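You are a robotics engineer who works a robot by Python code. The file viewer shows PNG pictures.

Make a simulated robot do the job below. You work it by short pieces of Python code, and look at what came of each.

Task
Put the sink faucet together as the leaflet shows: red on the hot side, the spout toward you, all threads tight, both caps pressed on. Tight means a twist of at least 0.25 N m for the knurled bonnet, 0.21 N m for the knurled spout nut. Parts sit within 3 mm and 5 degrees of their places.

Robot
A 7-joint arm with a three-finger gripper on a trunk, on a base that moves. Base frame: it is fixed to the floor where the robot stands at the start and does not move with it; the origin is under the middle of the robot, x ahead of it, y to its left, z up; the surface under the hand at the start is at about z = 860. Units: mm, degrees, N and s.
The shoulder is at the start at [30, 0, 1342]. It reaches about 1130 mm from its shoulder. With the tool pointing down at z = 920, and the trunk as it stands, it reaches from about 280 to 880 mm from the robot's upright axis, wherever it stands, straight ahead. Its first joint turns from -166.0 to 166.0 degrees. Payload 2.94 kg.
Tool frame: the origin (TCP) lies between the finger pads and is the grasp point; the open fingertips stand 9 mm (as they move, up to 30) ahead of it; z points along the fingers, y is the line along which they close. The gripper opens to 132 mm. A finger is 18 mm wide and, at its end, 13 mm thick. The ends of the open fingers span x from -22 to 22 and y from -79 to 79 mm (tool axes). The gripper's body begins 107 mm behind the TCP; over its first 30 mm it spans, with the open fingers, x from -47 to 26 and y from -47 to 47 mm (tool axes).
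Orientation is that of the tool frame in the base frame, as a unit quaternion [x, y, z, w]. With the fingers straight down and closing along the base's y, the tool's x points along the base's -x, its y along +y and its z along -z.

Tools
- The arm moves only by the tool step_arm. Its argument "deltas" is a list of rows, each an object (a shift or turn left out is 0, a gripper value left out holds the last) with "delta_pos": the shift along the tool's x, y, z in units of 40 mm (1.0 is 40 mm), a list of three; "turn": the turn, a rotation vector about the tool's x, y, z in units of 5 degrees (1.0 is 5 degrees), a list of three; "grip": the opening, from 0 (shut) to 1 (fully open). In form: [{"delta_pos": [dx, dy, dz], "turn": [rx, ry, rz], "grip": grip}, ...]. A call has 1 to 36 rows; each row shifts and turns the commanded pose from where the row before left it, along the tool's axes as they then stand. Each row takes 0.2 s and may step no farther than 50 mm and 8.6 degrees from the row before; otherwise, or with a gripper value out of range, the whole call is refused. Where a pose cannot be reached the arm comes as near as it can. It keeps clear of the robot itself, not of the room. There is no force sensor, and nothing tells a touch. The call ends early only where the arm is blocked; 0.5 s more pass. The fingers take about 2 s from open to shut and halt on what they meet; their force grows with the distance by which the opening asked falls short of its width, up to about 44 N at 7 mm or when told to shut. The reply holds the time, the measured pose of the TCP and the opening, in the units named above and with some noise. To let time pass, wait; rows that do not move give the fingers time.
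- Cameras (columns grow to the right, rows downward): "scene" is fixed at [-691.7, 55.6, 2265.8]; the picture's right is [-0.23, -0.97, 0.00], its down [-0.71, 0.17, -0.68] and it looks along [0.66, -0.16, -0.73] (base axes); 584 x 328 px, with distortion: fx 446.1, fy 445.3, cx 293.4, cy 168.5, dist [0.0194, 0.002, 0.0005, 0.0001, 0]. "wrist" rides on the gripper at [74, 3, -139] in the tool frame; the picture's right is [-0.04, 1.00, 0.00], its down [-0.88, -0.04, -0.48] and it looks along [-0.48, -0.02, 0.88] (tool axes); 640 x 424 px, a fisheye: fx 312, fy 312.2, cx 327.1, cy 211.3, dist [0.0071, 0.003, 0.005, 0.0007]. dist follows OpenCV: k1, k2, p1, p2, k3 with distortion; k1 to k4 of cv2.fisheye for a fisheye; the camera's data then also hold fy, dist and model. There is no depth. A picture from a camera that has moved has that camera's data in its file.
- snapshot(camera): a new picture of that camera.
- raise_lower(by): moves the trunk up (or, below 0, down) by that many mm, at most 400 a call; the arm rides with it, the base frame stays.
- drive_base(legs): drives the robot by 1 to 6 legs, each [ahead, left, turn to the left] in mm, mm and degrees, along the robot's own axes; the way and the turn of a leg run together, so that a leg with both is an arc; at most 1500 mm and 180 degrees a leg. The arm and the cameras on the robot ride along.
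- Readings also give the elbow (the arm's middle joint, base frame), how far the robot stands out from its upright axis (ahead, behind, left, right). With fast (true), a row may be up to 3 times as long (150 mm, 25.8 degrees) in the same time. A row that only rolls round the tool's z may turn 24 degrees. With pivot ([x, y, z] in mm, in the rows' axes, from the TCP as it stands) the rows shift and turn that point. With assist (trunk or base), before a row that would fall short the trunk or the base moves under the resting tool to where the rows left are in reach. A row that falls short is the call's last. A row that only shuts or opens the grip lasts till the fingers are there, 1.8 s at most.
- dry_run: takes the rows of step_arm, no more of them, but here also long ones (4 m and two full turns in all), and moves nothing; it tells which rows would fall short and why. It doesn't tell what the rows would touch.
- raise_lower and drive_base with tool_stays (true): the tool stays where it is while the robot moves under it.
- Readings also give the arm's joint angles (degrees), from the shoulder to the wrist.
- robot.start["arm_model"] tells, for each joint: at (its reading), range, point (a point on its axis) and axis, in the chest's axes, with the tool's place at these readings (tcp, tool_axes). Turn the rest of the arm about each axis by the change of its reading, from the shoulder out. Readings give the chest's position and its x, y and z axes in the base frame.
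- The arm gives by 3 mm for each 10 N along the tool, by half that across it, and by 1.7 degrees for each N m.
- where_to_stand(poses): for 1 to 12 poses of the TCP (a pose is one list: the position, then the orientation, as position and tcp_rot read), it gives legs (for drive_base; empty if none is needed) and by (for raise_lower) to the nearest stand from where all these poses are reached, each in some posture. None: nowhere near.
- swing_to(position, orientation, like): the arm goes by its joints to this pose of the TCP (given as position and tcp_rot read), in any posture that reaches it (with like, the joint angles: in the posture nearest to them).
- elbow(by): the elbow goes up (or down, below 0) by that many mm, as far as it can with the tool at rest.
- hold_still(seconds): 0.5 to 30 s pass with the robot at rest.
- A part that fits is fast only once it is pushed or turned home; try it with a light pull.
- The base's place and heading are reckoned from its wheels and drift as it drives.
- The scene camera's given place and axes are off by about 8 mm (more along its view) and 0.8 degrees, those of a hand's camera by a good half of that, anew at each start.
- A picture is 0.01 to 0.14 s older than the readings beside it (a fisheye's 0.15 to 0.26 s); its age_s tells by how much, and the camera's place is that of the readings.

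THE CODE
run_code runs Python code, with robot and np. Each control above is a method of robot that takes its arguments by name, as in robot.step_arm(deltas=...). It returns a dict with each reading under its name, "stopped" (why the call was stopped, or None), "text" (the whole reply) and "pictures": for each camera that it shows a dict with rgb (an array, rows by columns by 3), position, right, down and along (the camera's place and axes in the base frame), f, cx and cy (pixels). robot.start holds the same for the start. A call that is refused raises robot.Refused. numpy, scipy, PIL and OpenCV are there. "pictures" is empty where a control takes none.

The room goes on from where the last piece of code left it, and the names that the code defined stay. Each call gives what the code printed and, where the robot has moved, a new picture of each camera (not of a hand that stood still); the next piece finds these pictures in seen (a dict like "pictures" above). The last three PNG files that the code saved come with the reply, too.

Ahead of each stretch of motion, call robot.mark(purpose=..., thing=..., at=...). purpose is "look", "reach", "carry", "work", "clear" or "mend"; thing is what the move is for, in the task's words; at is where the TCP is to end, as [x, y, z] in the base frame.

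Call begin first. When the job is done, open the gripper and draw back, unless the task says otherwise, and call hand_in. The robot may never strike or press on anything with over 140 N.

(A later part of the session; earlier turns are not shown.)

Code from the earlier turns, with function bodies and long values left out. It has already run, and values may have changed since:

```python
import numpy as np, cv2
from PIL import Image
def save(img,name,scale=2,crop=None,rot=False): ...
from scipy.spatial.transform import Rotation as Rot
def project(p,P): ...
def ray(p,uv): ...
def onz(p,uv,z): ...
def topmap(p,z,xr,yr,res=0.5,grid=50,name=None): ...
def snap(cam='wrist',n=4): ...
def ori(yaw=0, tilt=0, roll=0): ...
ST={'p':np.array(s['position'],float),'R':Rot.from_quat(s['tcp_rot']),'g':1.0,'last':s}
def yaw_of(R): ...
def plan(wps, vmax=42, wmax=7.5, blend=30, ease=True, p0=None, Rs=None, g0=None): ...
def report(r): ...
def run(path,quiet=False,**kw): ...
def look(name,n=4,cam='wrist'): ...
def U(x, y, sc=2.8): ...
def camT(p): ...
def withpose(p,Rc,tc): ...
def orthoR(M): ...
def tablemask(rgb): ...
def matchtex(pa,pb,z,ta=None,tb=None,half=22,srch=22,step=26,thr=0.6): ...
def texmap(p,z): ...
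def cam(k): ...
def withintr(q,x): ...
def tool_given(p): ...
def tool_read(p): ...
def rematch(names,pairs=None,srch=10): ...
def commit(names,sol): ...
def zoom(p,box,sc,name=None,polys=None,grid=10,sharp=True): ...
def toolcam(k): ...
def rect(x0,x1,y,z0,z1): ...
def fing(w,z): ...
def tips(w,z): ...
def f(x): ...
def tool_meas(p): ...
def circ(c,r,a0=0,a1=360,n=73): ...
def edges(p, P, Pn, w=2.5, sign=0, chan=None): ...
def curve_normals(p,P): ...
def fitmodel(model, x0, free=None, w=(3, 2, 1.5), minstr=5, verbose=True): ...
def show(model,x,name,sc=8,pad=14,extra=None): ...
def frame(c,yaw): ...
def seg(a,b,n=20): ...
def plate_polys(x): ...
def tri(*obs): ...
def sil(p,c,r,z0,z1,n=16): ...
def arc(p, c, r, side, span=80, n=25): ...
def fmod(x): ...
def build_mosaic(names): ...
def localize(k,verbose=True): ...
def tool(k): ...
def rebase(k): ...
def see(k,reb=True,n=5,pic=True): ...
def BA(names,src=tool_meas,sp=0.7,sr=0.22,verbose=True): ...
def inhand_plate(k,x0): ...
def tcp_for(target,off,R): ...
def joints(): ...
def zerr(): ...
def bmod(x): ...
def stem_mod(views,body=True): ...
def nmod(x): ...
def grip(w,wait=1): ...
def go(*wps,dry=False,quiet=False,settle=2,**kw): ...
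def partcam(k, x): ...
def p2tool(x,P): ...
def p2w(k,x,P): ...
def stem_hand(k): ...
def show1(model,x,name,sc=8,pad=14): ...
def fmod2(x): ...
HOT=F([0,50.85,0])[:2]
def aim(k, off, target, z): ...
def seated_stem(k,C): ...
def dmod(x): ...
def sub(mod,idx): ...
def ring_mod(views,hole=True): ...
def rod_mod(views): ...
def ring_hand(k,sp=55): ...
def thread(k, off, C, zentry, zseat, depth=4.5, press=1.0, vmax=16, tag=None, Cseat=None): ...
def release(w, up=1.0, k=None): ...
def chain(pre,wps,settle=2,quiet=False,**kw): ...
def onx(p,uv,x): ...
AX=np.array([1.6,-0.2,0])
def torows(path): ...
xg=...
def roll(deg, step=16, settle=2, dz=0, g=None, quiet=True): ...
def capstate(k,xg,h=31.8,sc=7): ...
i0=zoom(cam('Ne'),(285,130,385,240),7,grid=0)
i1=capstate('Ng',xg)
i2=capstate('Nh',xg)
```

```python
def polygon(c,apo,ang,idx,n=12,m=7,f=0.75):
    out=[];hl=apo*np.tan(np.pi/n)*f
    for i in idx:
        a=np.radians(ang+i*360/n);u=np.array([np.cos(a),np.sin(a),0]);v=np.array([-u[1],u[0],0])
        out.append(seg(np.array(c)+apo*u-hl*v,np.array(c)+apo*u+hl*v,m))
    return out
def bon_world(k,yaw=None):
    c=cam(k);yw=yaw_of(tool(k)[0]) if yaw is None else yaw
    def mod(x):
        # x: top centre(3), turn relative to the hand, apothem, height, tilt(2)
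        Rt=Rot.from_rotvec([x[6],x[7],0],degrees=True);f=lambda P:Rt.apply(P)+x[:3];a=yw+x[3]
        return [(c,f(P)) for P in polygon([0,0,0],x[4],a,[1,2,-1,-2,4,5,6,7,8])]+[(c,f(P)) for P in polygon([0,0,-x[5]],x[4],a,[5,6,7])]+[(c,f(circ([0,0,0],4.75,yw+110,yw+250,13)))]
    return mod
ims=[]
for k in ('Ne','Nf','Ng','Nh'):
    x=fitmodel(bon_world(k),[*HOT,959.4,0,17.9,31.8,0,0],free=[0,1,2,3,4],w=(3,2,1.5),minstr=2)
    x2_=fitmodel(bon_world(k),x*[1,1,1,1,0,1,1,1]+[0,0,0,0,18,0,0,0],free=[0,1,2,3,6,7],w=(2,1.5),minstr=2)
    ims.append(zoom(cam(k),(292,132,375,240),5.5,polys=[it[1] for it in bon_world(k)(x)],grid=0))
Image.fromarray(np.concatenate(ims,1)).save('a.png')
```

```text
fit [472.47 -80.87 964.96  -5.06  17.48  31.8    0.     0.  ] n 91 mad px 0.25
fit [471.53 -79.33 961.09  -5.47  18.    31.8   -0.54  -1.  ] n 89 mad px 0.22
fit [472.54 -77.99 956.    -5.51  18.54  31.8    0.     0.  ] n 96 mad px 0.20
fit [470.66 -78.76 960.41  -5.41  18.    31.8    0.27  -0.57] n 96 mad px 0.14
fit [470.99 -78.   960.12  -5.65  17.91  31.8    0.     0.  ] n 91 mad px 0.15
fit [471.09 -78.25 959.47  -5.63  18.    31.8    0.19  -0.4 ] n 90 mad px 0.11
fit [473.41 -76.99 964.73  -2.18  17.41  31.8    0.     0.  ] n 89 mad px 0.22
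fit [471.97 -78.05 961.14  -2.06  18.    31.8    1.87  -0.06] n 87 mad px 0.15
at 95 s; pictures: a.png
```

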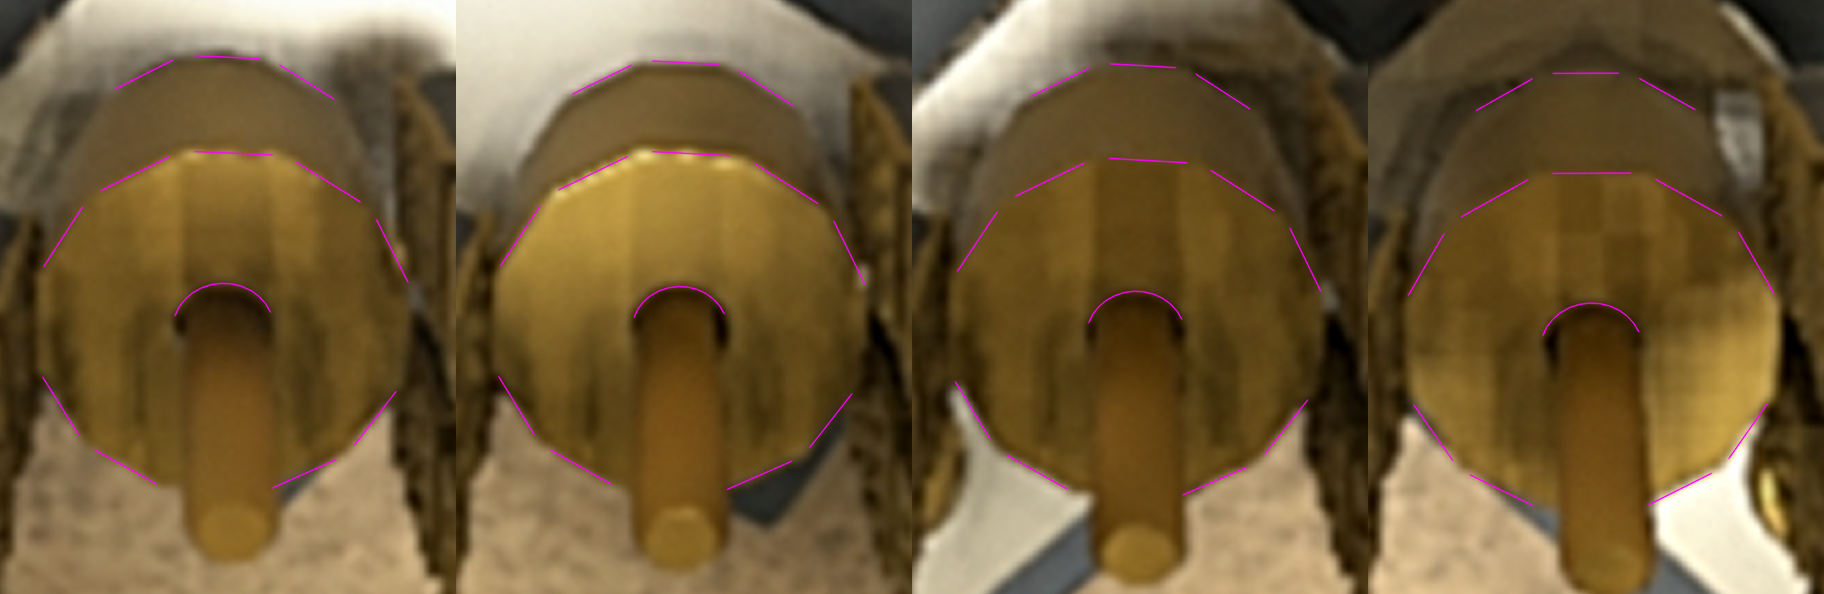

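```python
def rollrows(deg,step=16):
    n=max(1,int(np.ceil(abs(deg)/step+0.8)));w=np.ones(n)
    if n>2: w[0]=0.6;w[-1]=0.6
    return [{'turn':[0,0,float(a/5)]} for a in w/w.sum()*deg]
def regrip_turn(back,fwd,wopen,wshut,up=0.0,down=0.0,step=15):
    rows=[]
    if up: rows.append({'delta_pos':[0,0,-up/40]})
    rows+=[{'grip':wopen/132.}]+rollrows(-back,22)+[{}]+[{'grip':wshut/132.},{}]
    if down: rows.append({'delta_pos':[0,0,down/40]})
    rows+=rollrows(fwd,step)+[{},{}]
    r=robot.step_arm(deltas=rows)
    c=ST['p']+ST['R'].apply(AX+[0,0,down-up]);ST['R']=ST['R']*Rot.from_euler('z',fwd-back,degrees=True);ST['p']=c-ST['R'].apply(AX);ST['last']=r;ST['g']=wshut/132.
    if r['stopped']: report(r)
    return r
regrip_turn(90,90,42,32.5,up=2.5,down=1.5)
i3=capstate('Ni',xg)
x=fitmodel(bon_world('Ni'),[*HOT,959.4,-2,18,31.8,0,0],free=[0,1,2,3],w=(3,2,1.5),minstr=2)
Image.fromarray(np.concatenate([i2,i3],1)).save('a.png')
```

```text
Ni n 844 sd [0.03 0.03 0.02] tcp [470.85 -79.13 972.74] yaw -142.41 tilt [-0.05  0.1 ] | -cmd [ 0.52 -0.18  2.  ] [-0.02  0.16  0.59] | -read [-2.8 -1.3  0.2]
   lower face [472.47 -77.92 925.83] w 36.6 j [10.0, 19.5, 42.7, 101.7, -0.5, 16.1, 133.1]
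fit [471.84 -78.23 959.9   -1.71  18.    31.8    0.     0.  ] n 86 mad px 0.17
at 100 s; pictures: scene, wrist, a.png
```

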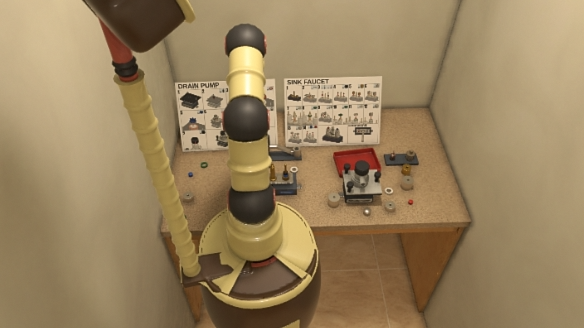

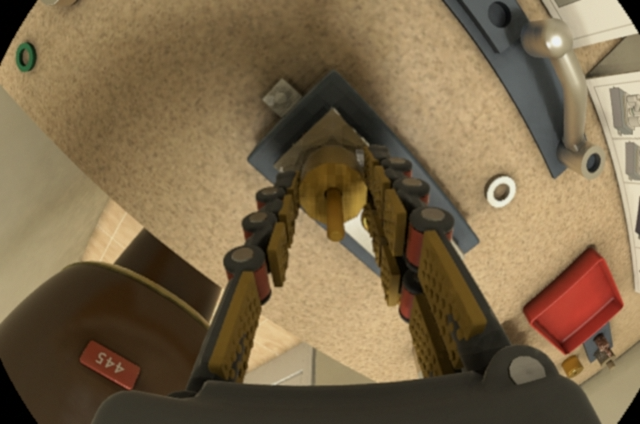

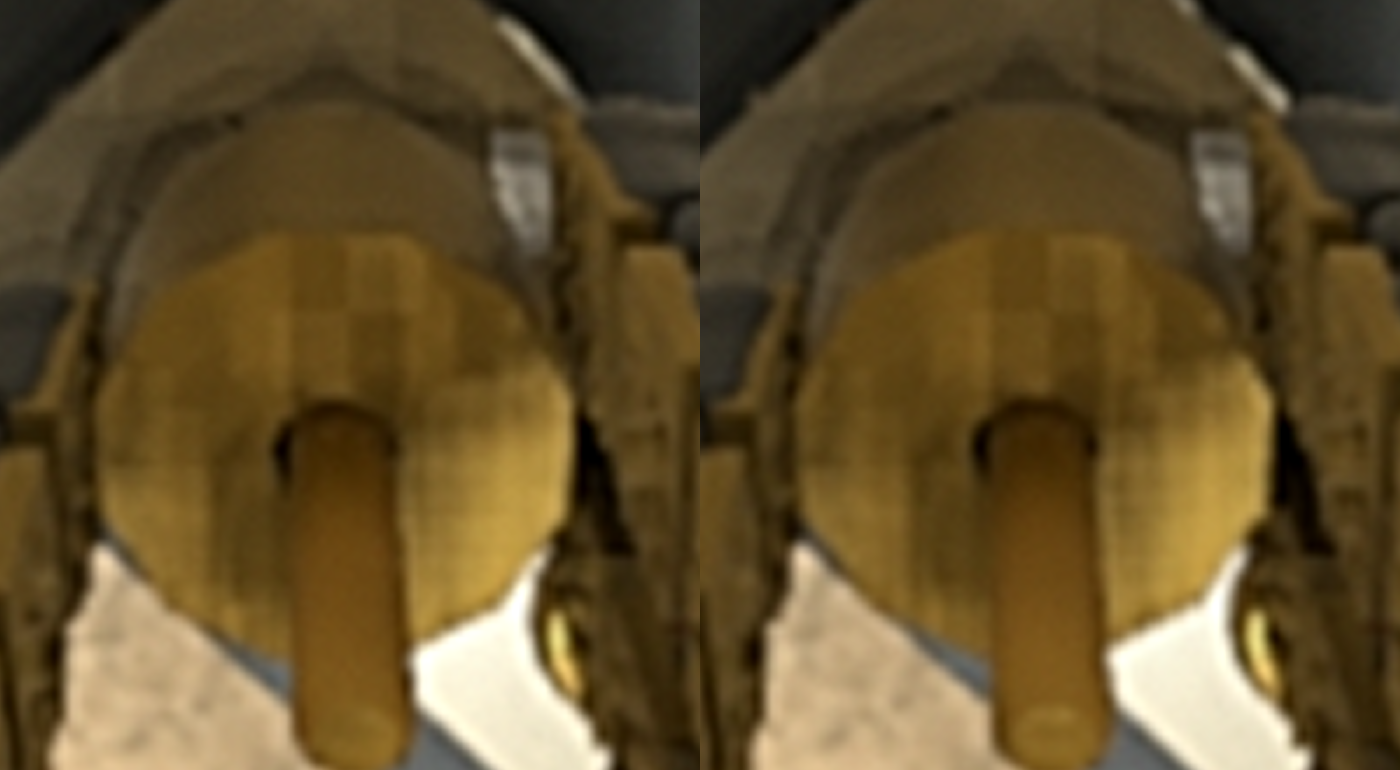

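```python
regrip_turn(90,80,42,32.5,up=1.0,down=1.0)
i4=capstate('Nj',xg)
x=fitmodel(bon_world('Nj'),[*HOT,959.4,-2,18,31.8,0,0],free=[0,1,2,3],w=(3,2,1.5),minstr=2)
Image.fromarray(np.concatenate([i3,i4],1)).save('a.png')
```

```text
Nj n 809 sd [0.03 0.03 0.02] tcp [470.8  -79.39 972.55] yaw -133.02 tilt [-0.08  0.12] | -cmd [ 0.27 -0.25  1.81] [-0.05  0.18 -0.02] | -read [-2.5 -1.4  0.2]
   lower face [472.18 -77.94 925.64] w 36.6 j [10.0, 19.1, 43.4, 101.3, -0.6, 16.1, 123.5]
fit [471.6  -78.57 958.51  -2.05  18.    31.8    0.     0.  ] n 89 mad px 0.12
at 105 s; pictures: scene, wrist, a.png
```

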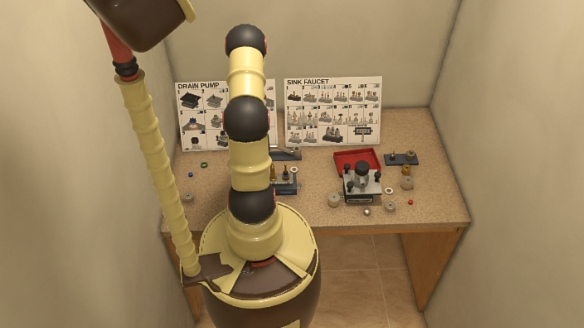

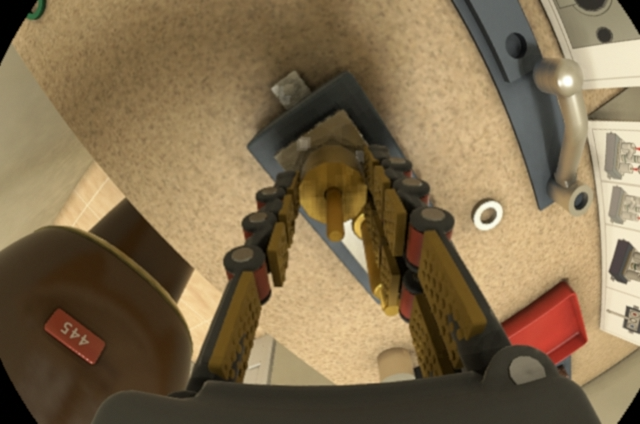

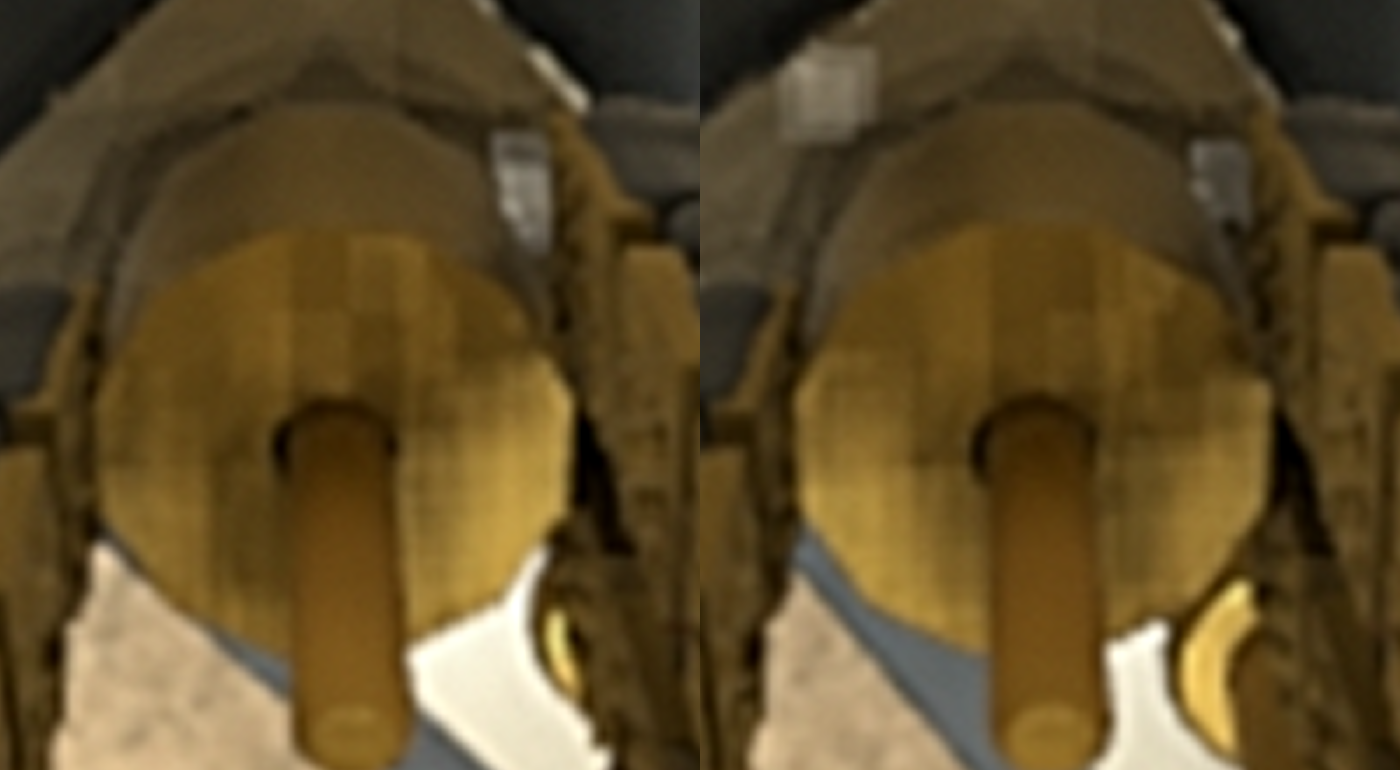

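```python
regrip_turn(90,100,42,32.5,up=0,down=0)
i5=capstate('Nk',xg)
x=fitmodel(bon_world('Nk'),[*HOT,958.4,-2,18,31.8,0,0],free=[0,1,2,3],w=(3,2,1.5),minstr=2)
Image.fromarray(np.concatenate([i4,i5],1)).save('a.png')
```

```text
Nk n 850 sd [0.03 0.03 0.02] tcp [470.67 -79.33 971.35] yaw -143.09 tilt [-0.    0.17] | -cmd [ 0.35 -0.37  0.62] [ 0.03  0.22 -0.09] | -read [-1.8 -0.6  0.2]
   lower face [472.26 -78.1  924.44] w 36.6 j [10.1, 19.4, 44.2, 100.6, -0.5, 15.8, 133.4]
fit [471.84 -78.26 959.32  -1.72  18.    31.8    0.     0.  ] n 86 mad px 0.17
at 111 s; pictures: scene, wrist, a.png
```

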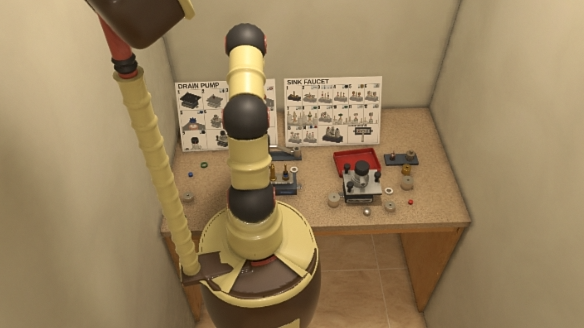

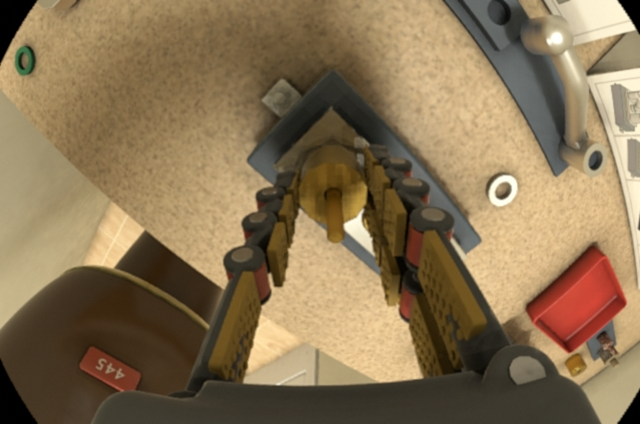

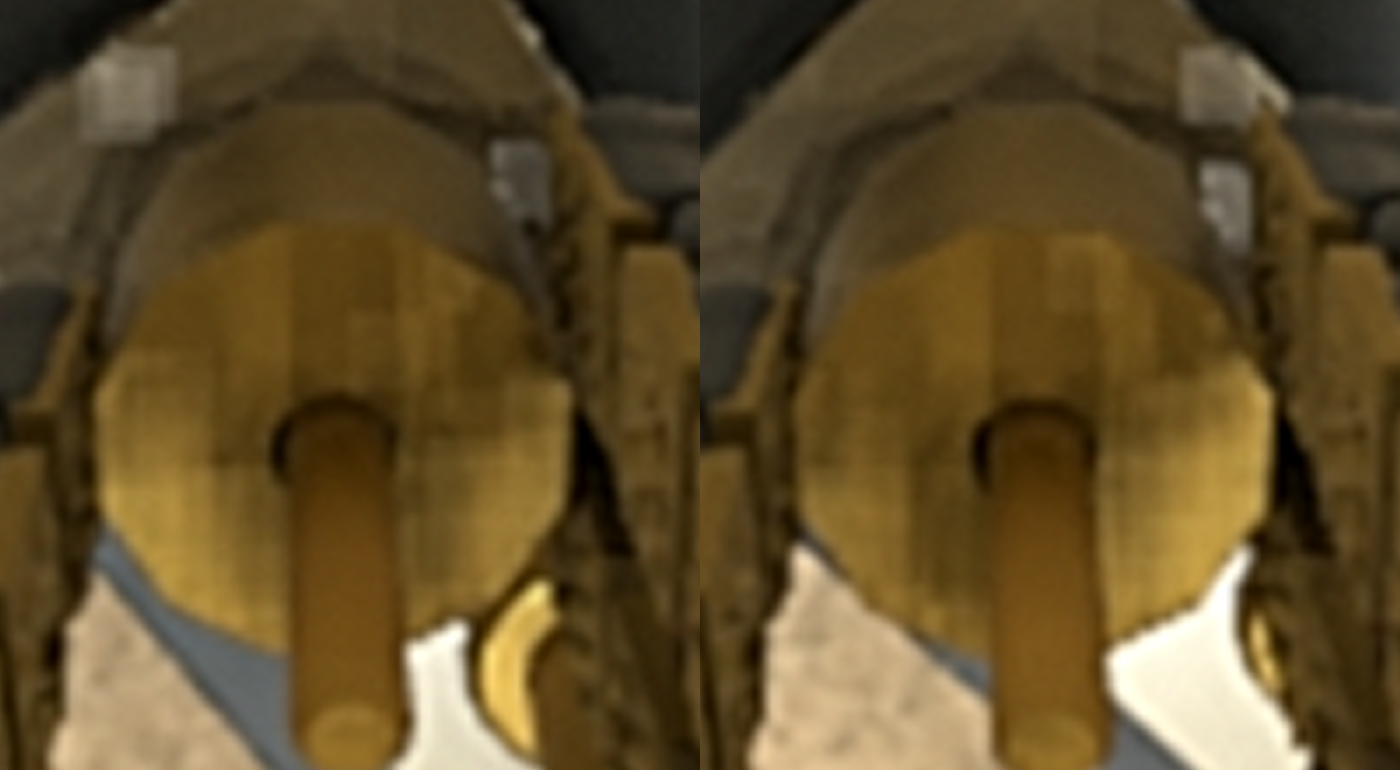

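```python
regrip_turn(90,80,42,32.5,up=0,down=0.8)
i6=capstate('Nl',xg)
x=fitmodel(bon_world('Nl'),[*HOT,958.4,-2,18,31.8,0,0],free=[0,1,2,3],w=(3,2,1.5),minstr=2)
Image.fromarray(np.concatenate([i5,i6],1)).save('a.png')
```

```text
Nl n 809 sd [0.03 0.03 0.02] tcp [471.76 -78.22 971.66] yaw -132.77 tilt [0.13 0.02] | -cmd [1.23 0.92 1.72] [0.16 0.08 0.23] | -read [-2.4 -0.9 -0.2]
   lower face [473.22 -76.59 924.76] w 36.6 j [10.1, 19.3, 44.2, 100.6, 0.4, 15.6, 122.7]
fit [471.54 -78.59 957.51  -2.4   18.    31.8    0.     0.  ] n 92 mad px 0.16
at 116 s; pictures: scene, wrist, a.png
```

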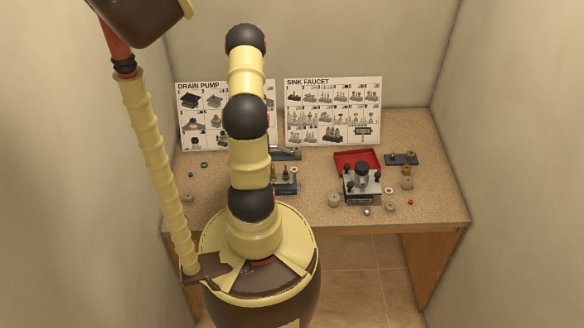

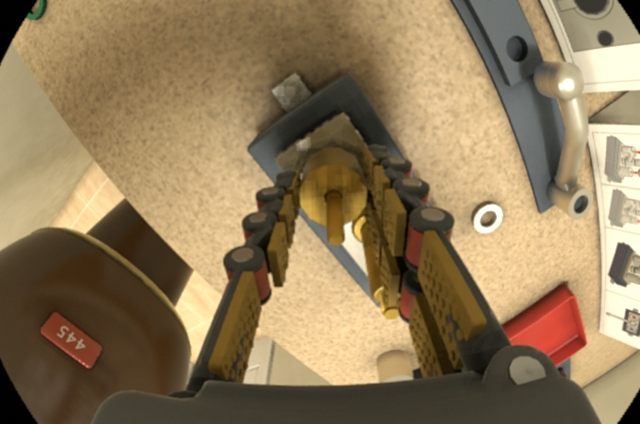

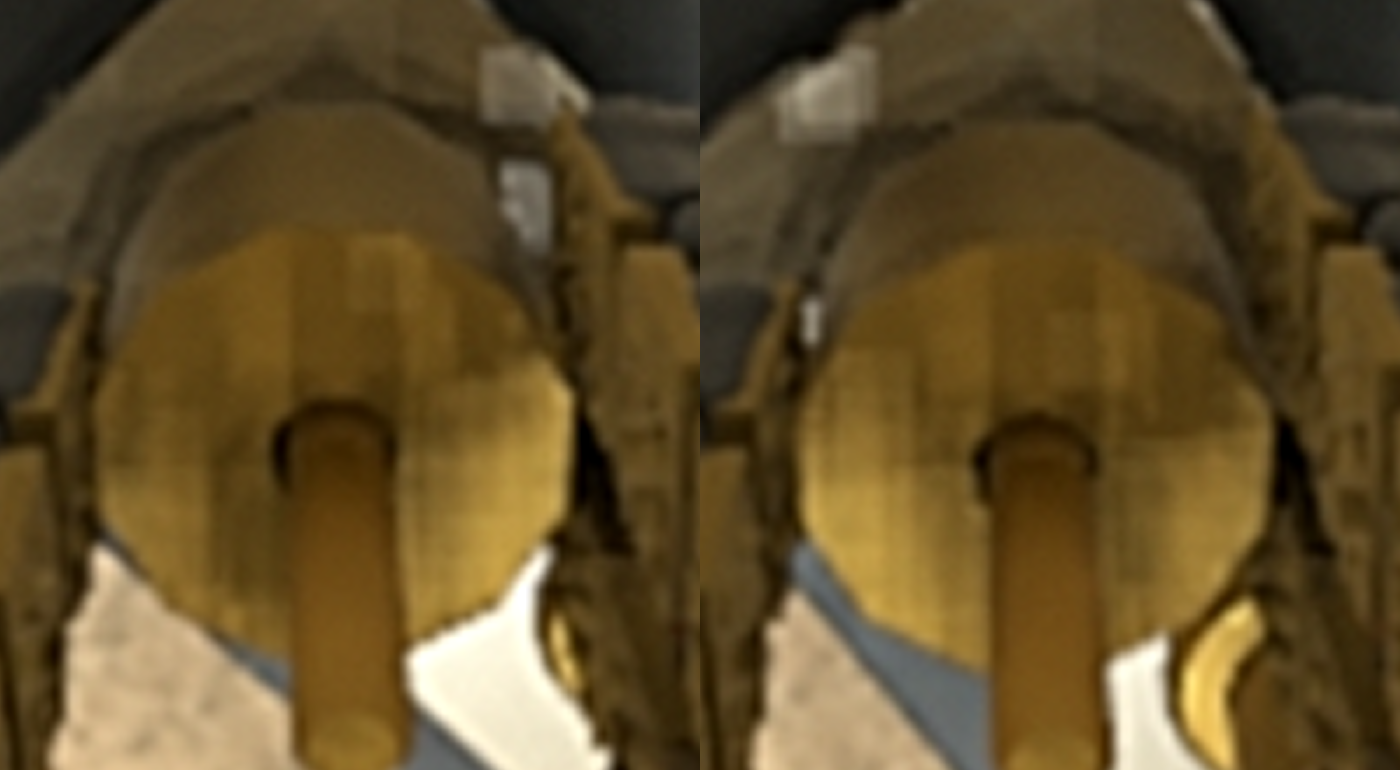

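```python
def long_stroke(back,fwd,wopen,wshut,lift=23,shift=(0,0),dz=0.0,press=1.0,step=16):
    R1=ST['R']*Rot.from_euler('z',-back,degrees=True)
    sh=ST['R'].inv().apply([shift[0],shift[1],0])/40
    rows=[{'grip':wopen/132.},{'delta_pos':[float(sh[0]),float(sh[1]),-lift*0.55/40]},{'delta_pos':[0,0,-lift*0.45/40]},{}]+rollrows(-back,23)+[{'delta_pos':[0,0,(lift+dz)*0.65/40]},{'delta_pos':[0,0,(lift+dz)*0.35/40]},{},{'grip':wshut/132.},{'delta_pos':[0,0,press/40]}]
    r=robot.step_arm(deltas=rows)
    if r['stopped']: report(r)
    else: r=robot.step_arm(deltas=rollrows(fwd,step)+[{},{}])
    c=ST['p']+ST['R'].apply(AX+[0,0,dz+press])+[shift[0],shift[1],0];ST['R']=ST['R']*Rot.from_euler('z',fwd-back,degrees=True);ST['p']=c-ST['R'].apply(AX);ST['last']=r;ST['g']=wshut/132.
    if r['stopped']: report(r)
long_stroke(240,250,42,32.5,shift=(-0.3,-0.2),dz=-0.5,press=1.0)
i7=capstate('Nm',xg)
x=fitmodel(bon_world('Nm'),[*HOT,957,-2,18,31.8,0,0],free=[0,1,2,3],w=(3,2,1.5),minstr=2)
Image.fromarray(np.concatenate([i6,i7],1)).save('a.png')
```

```text
Nm n 837 sd [0.03 0.03 0.02] tcp [469.52 -80.08 970.82] yaw -142.80 tilt [-0.32  0.11] | -cmd [-0.51 -0.92  1.38] [-0.29  0.17  0.2 ] | -read [-1.2 -0.5  0.7]
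   lower face [471.14 -79.1  923.91] w 36.0 j [10.1, 19.1, 44.9, 100.3, -0.9, 15.6, 133.9]
fit [471.67 -78.47 957.29   0.7   18.    31.8    0.     0.  ] n 86 mad px 0.21
at 125 s; pictures: scene, wrist, a.png
```

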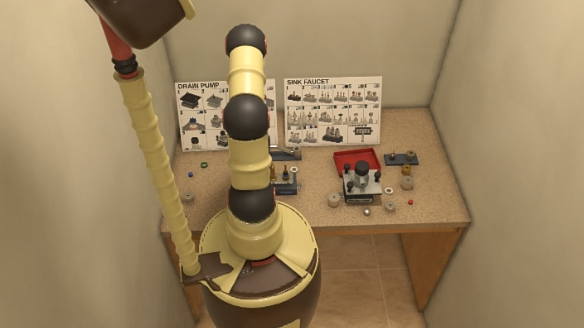

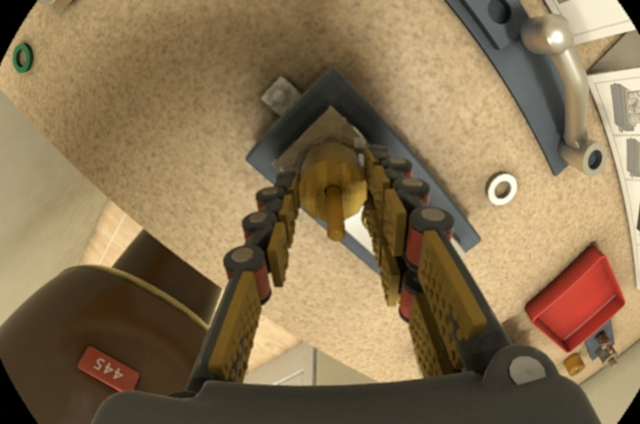

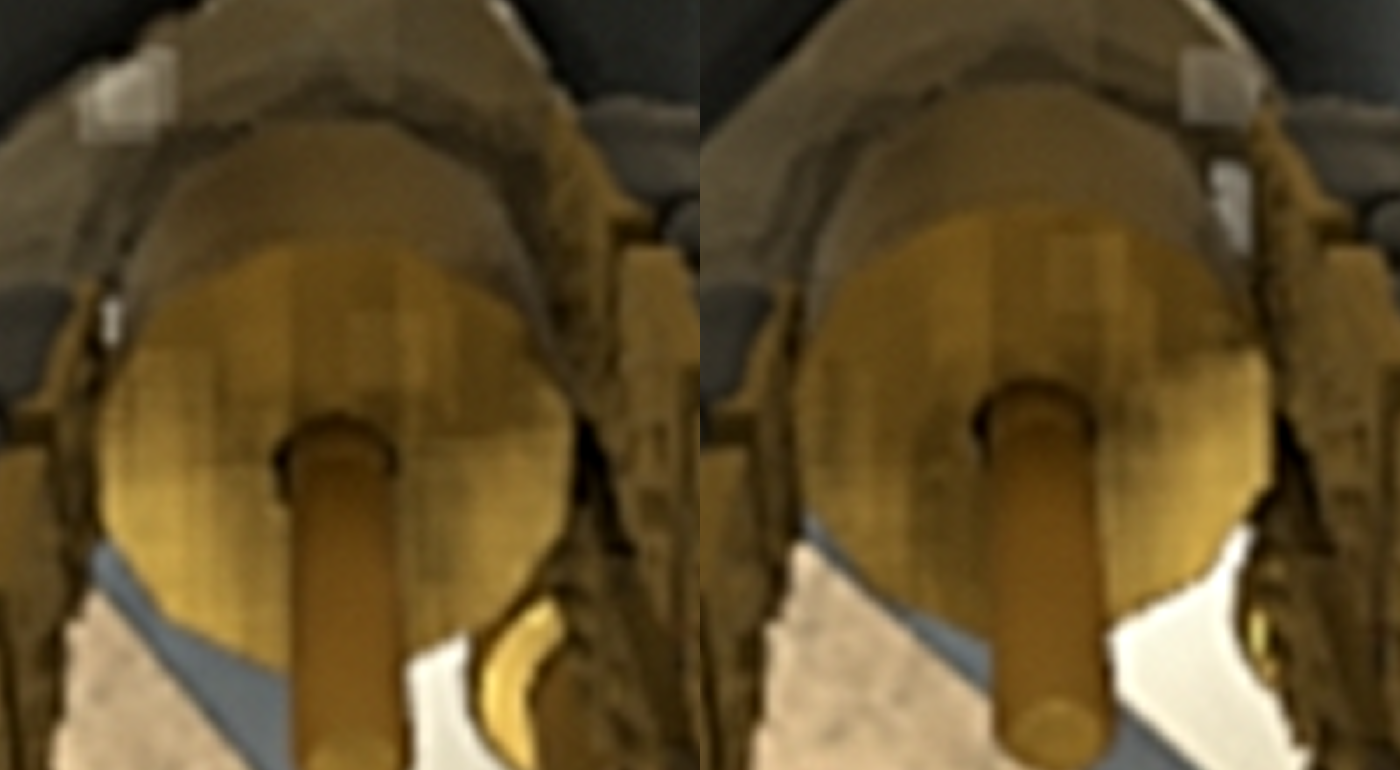

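```python
long_stroke(240,230,42,32.0,shift=(0,0),dz=0,press=1.0)
i8=capstate('Nn',xg)
x=fitmodel(bon_world('Nn'),[*HOT,956,0,18,31.8,0,0],free=[0,1,2,3],w=(3,2,1.5),minstr=2)
Image.fromarray(np.concatenate([i7,i8],1)).save('a.png')
```

```text
Nn n 804 sd [0.03 0.03 0.02] tcp [470.06 -79.87 969.92] yaw -132.34 tilt [-0.08  0.14] | -cmd [-0.18 -0.53  1.49] [-0.05  0.19  0.66] | -read [-2.  -0.3  0.2]
   lower face [471.41 -78.4  923.02] w 36.2 j [10.1, 19.4, 44.6, 100.3, -0.9, 15.7, 123.6]
fit [471.59 -78.54 955.85   4.02  18.    31.8    0.     0.  ] n 91 mad px 0.21
at 135 s; pictures: scene, wrist, a.png
```

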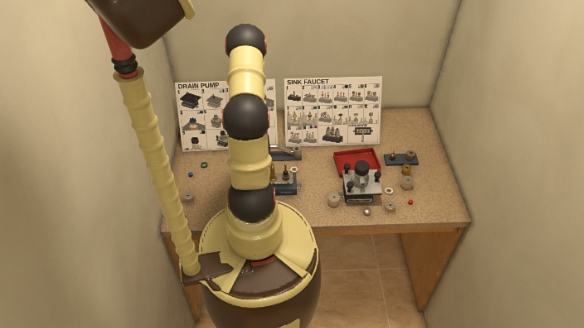

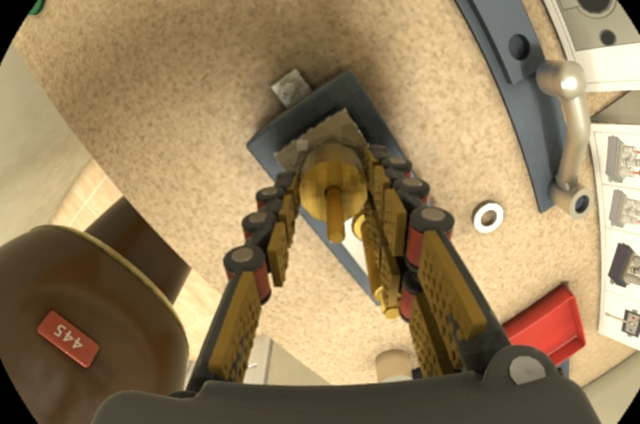

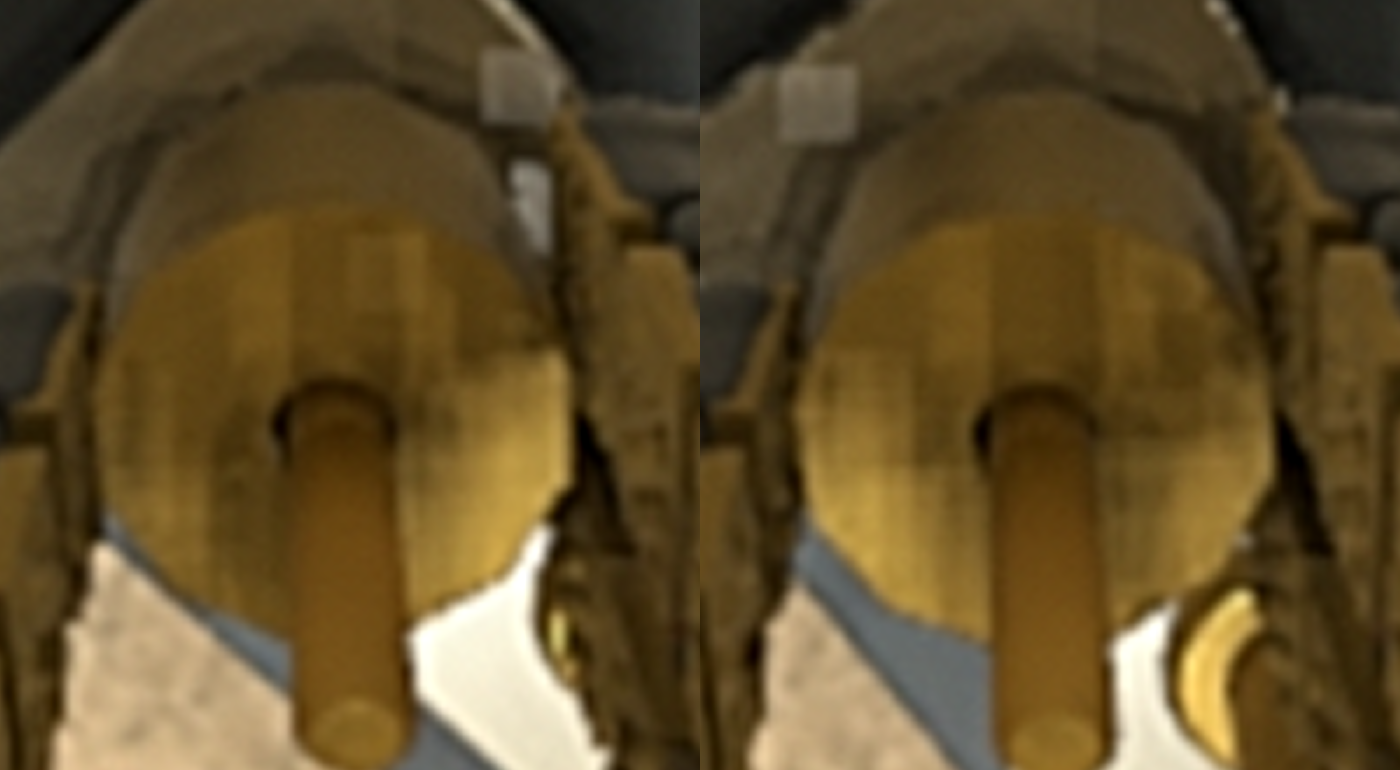

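```python
roll(12,step=6)
i9=capstate('No',xg)
x=fitmodel(bon_world('No'),[*HOT,956,10,18,31.8,0,0],free=[0,1,2,3],w=(3,2,1.5),minstr=2)
Image.fromarray(np.concatenate([i8,i9],1)).save('a.png')
```

```text
No n 843 sd [0.03 0.02 0.02] tcp [470.04 -79.08 969.74] yaw -144.51 tilt [-0.18 -0.07] | -cmd [0.05 0.04 1.31] [-0.15 -0.02  0.5 ] | -read [-2.   0.  -0.7]
   lower face [471.86 -78.03 922.84] w 36.2 j [10.0, 19.3, 44.7, 100.4, -0.9, 15.3, 135.6]
fit [471.91 -78.08 957.56  10.63  18.    31.8    0.     0.  ] n 92 mad px 0.23
at 136 s; pictures: scene, wrist, a.png
```

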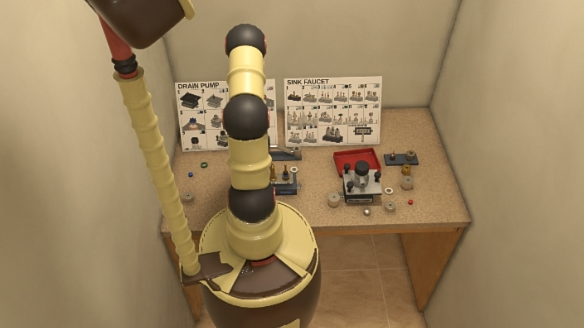

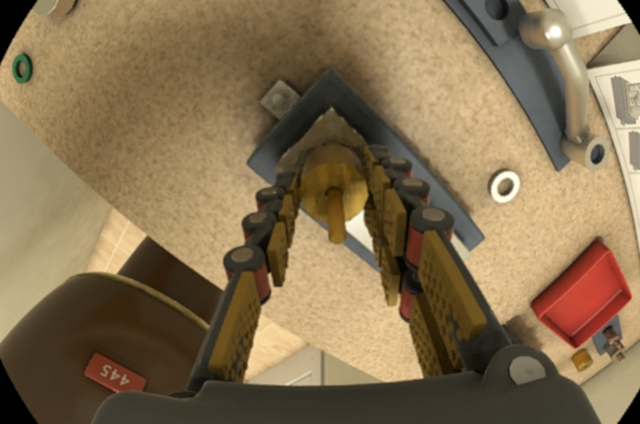

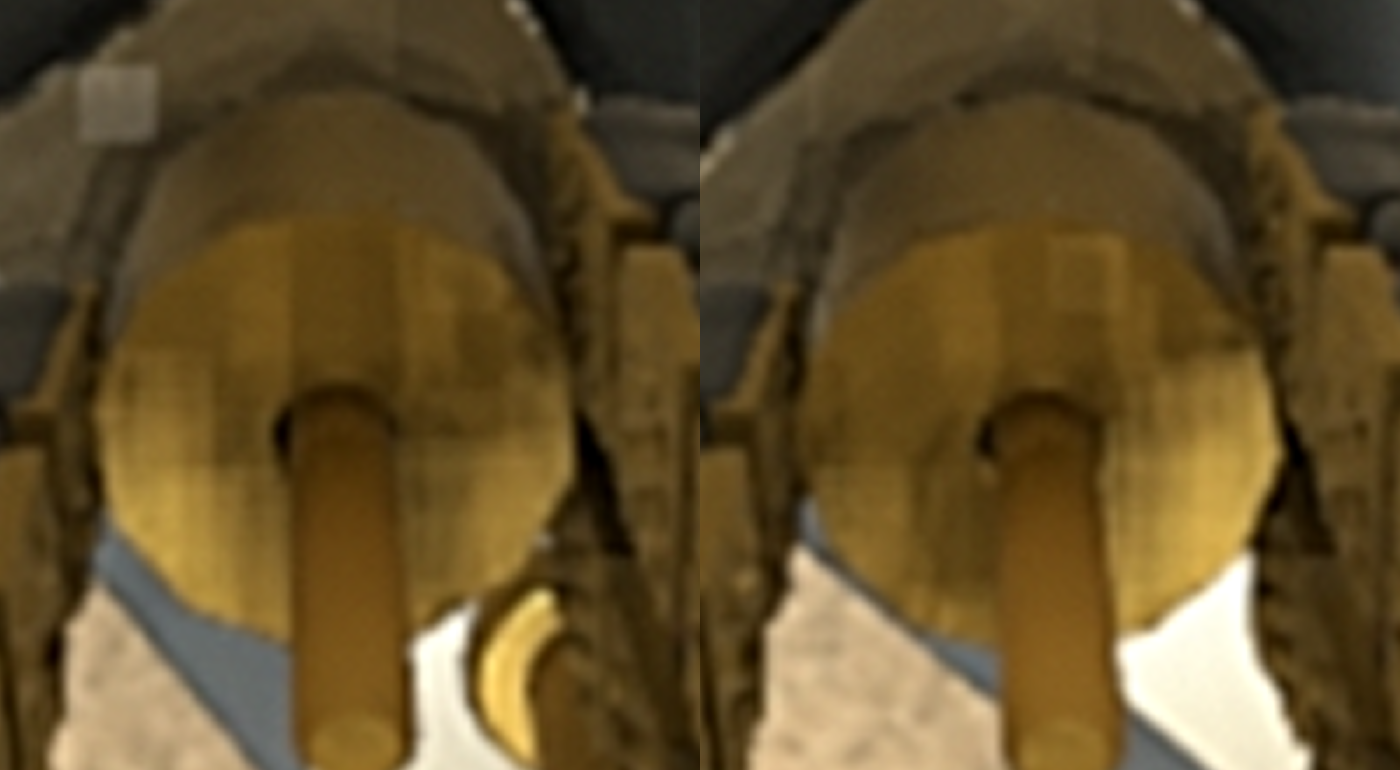

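```python
def poly_angle(k,C,ztop,apo,idx=(1,2,-1,-2,4,5,6,7,8),n=12):
    c=cam(k);yw=yaw_of(tool(k)[0]);best=[]
    def mod(x): return [(c,P) for P in polygon(x[:3],x[4],yw+x[3],idx,n=n,m=9,f=0.8)]
    for a0 in np.arange(-180/n,180/n,5):
        x=fitmodel(mod,[*C,ztop,a0,apo],free=[0,1,3,4],w=(2.5,1.5,1.5),minstr=1.5,verbose=False)
        e=np.concatenate([np.abs(((project(cc,P)-ed[0])*ed[1]).sum(1)) for cc,P in mod(x) for ed in [edges(cc,P,curve_normals(cc,P),1.5)]])
        best.append((np.mean(np.minimum(e,0.8)),x))
    s_,x=min(best,key=lambda t:t[0]);per=360/n
    print('  ',k,'score %.2f'%s_,'rel %.1f'%((x[3]+per/2)%per-per/2),'world %.1f'%((x[3]+yw)%per),'centre',x[:2].round(1),'apo %.1f'%x[4]);return x
for k in ('Nm','Nn','No'): poly_angle(k,HOT,956,18)
regrip_turn(72,50,42,20,step=10)
i10=capstate('Np',xg);poly_angle('Np',HOT,956,18)
Image.fromarray(np.concatenate([i9,i10],1)).save('a.png')
```

```text
Nm score 0.43 rel 1.0 world 8.2 centre [471.2 -78.9] apo 18.1
   Nn score 0.33 rel 3.9 world 21.6 centre [471.6 -78.5] apo 17.9
   No score 0.42 rel 12.2 world 17.7 centre [471.  -78.5] apo 18.3
Np n 720 sd [0.03 0.03 0.02] tcp [471.6  -78.45 969.64] yaw -121.93 tilt [ 0.16 -0.07] | -cmd [1.12 1.04 1.2 ] [ 0.18 -0.02  1.07] | -read [-2.2 -0.3 -0.2]
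   lower face [472.82 -76.55 922.74] w 36.1 j [10.2, 18.9, 45.3, 100.1, 0.6, 15.5, 111.6]
   Np score 0.36 rel -0.1 world 28.0 centre [471.6 -78.4] apo 17.9
at 141 s; pictures: scene, wrist, a.png
```

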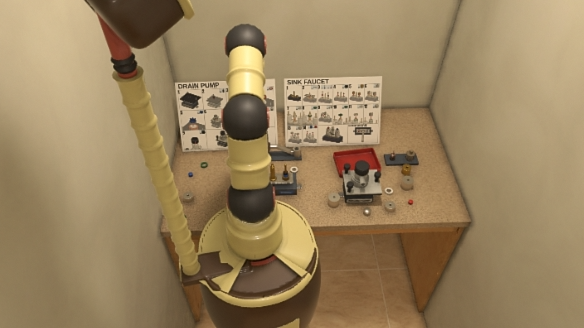

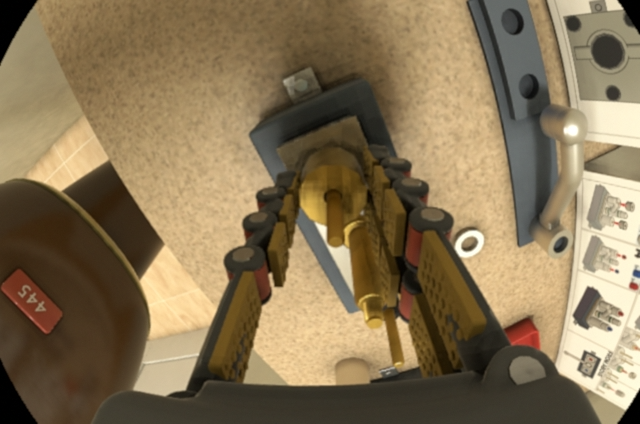

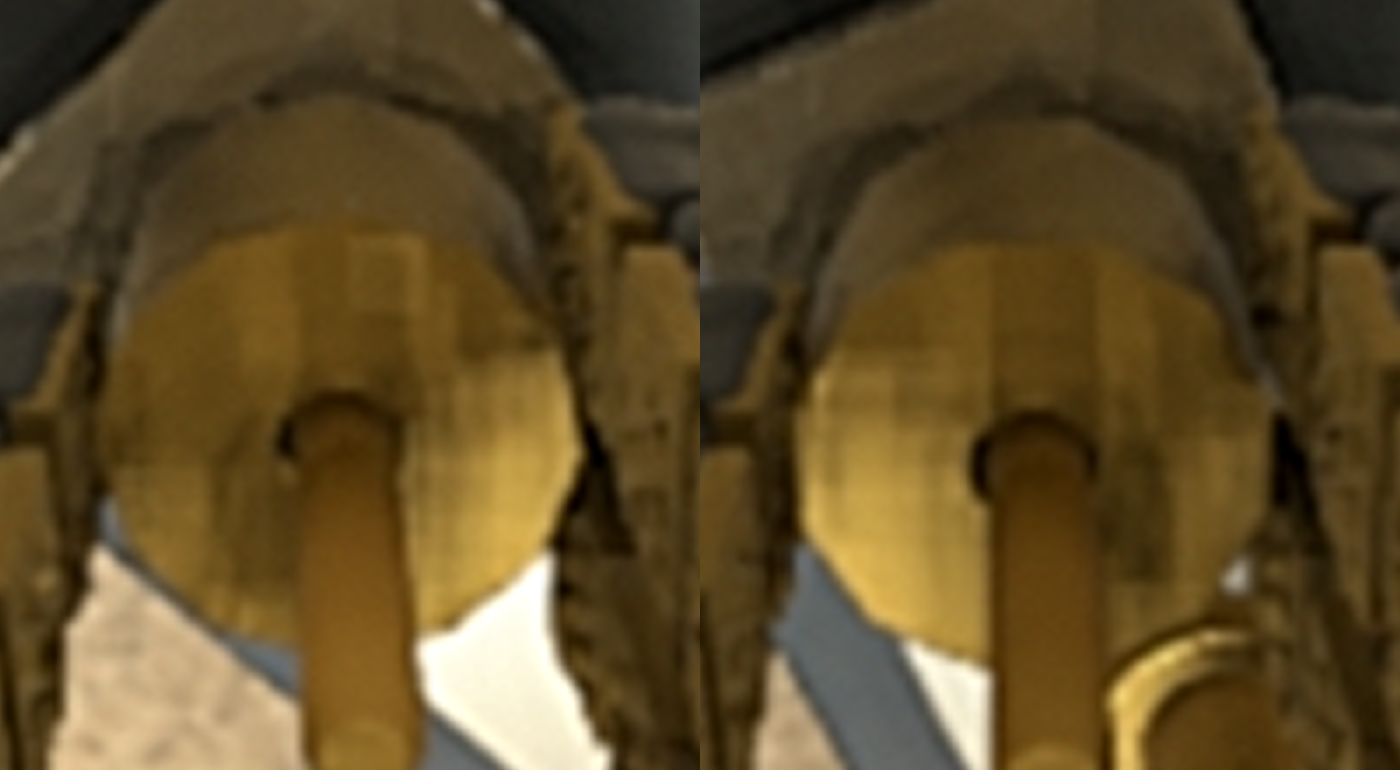

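```python
roll(18,step=7)
i11=capstate('Nq',xg);poly_angle('Nq',HOT,956,18)
Image.fromarray(np.concatenate([i10,i11],1)).save('a.png')
```

```text
Nq n 834 sd [0.03 0.03 0.02] tcp [471.6  -78.63 969.59] yaw -139.90 tilt [ 0.18 -0.16] | -cmd [1.54 0.57 1.15] [ 0.21 -0.11  1.1 ] | -read [-2.6 -0.1 -0.2]
   lower face [473.39 -77.15 922.7 ] w 36.1 j [10.2, 18.9, 45.3, 100.1, 0.7, 15.4, 129.3]
   Nq score 0.30 rel -0.1 world 10.0 centre [471.7 -78.6] apo 18.0
at 142 s; pictures: scene, wrist, a.png
```

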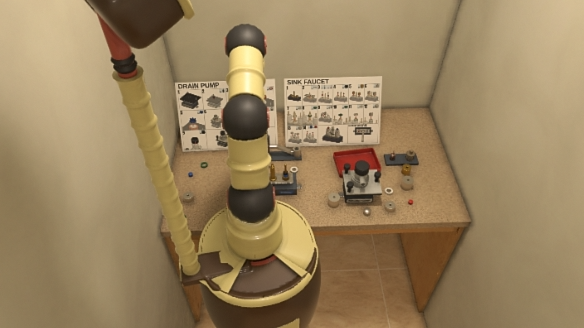

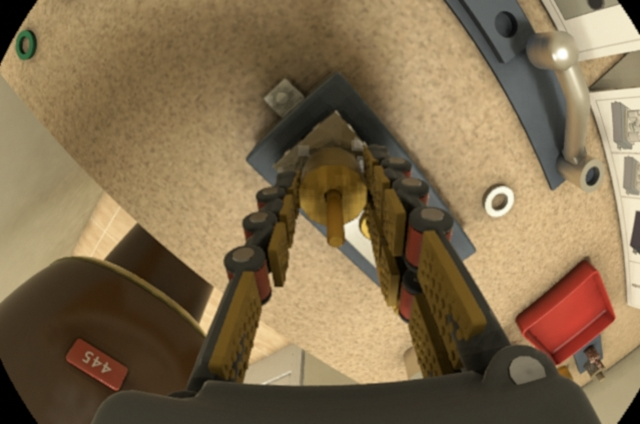

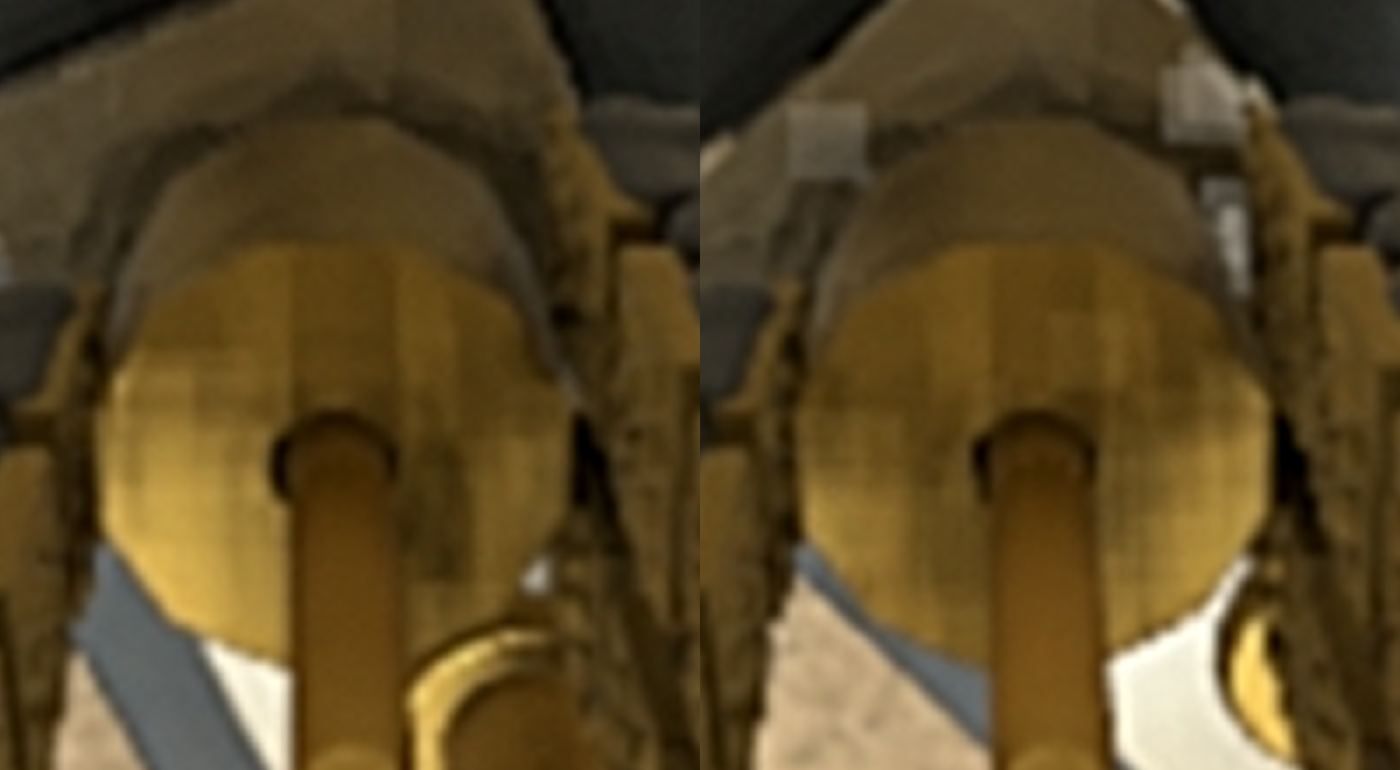

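```python
regrip_turn(90,75,42,20,step=11)
i12=capstate('Nr',xg);poly_angle('Nr',HOT,956,18)
Image.fromarray(np.concatenate([i11,i12],1)).save('a.png')
```

```text
Nr n 741 sd [0.03 0.03 0.02] tcp [470.95 -78.76 969.95] yaw -125.15 tilt [-0.03  0.37] | -cmd [0.55 0.68 1.51] [0.   0.43 0.85] | -read [-2.3 -0.3 -0.2]
   lower face [471.91 -77.08 923.03] w 36.5 j [10.0, 18.9, 45.4, 99.7, -0.2, 16.0, 115.5]
   Nr score 0.32 rel -9.3 world 15.5 centre [471.7 -78.4] apo 18.0
at 148 s; pictures: scene, wrist, a.png
```

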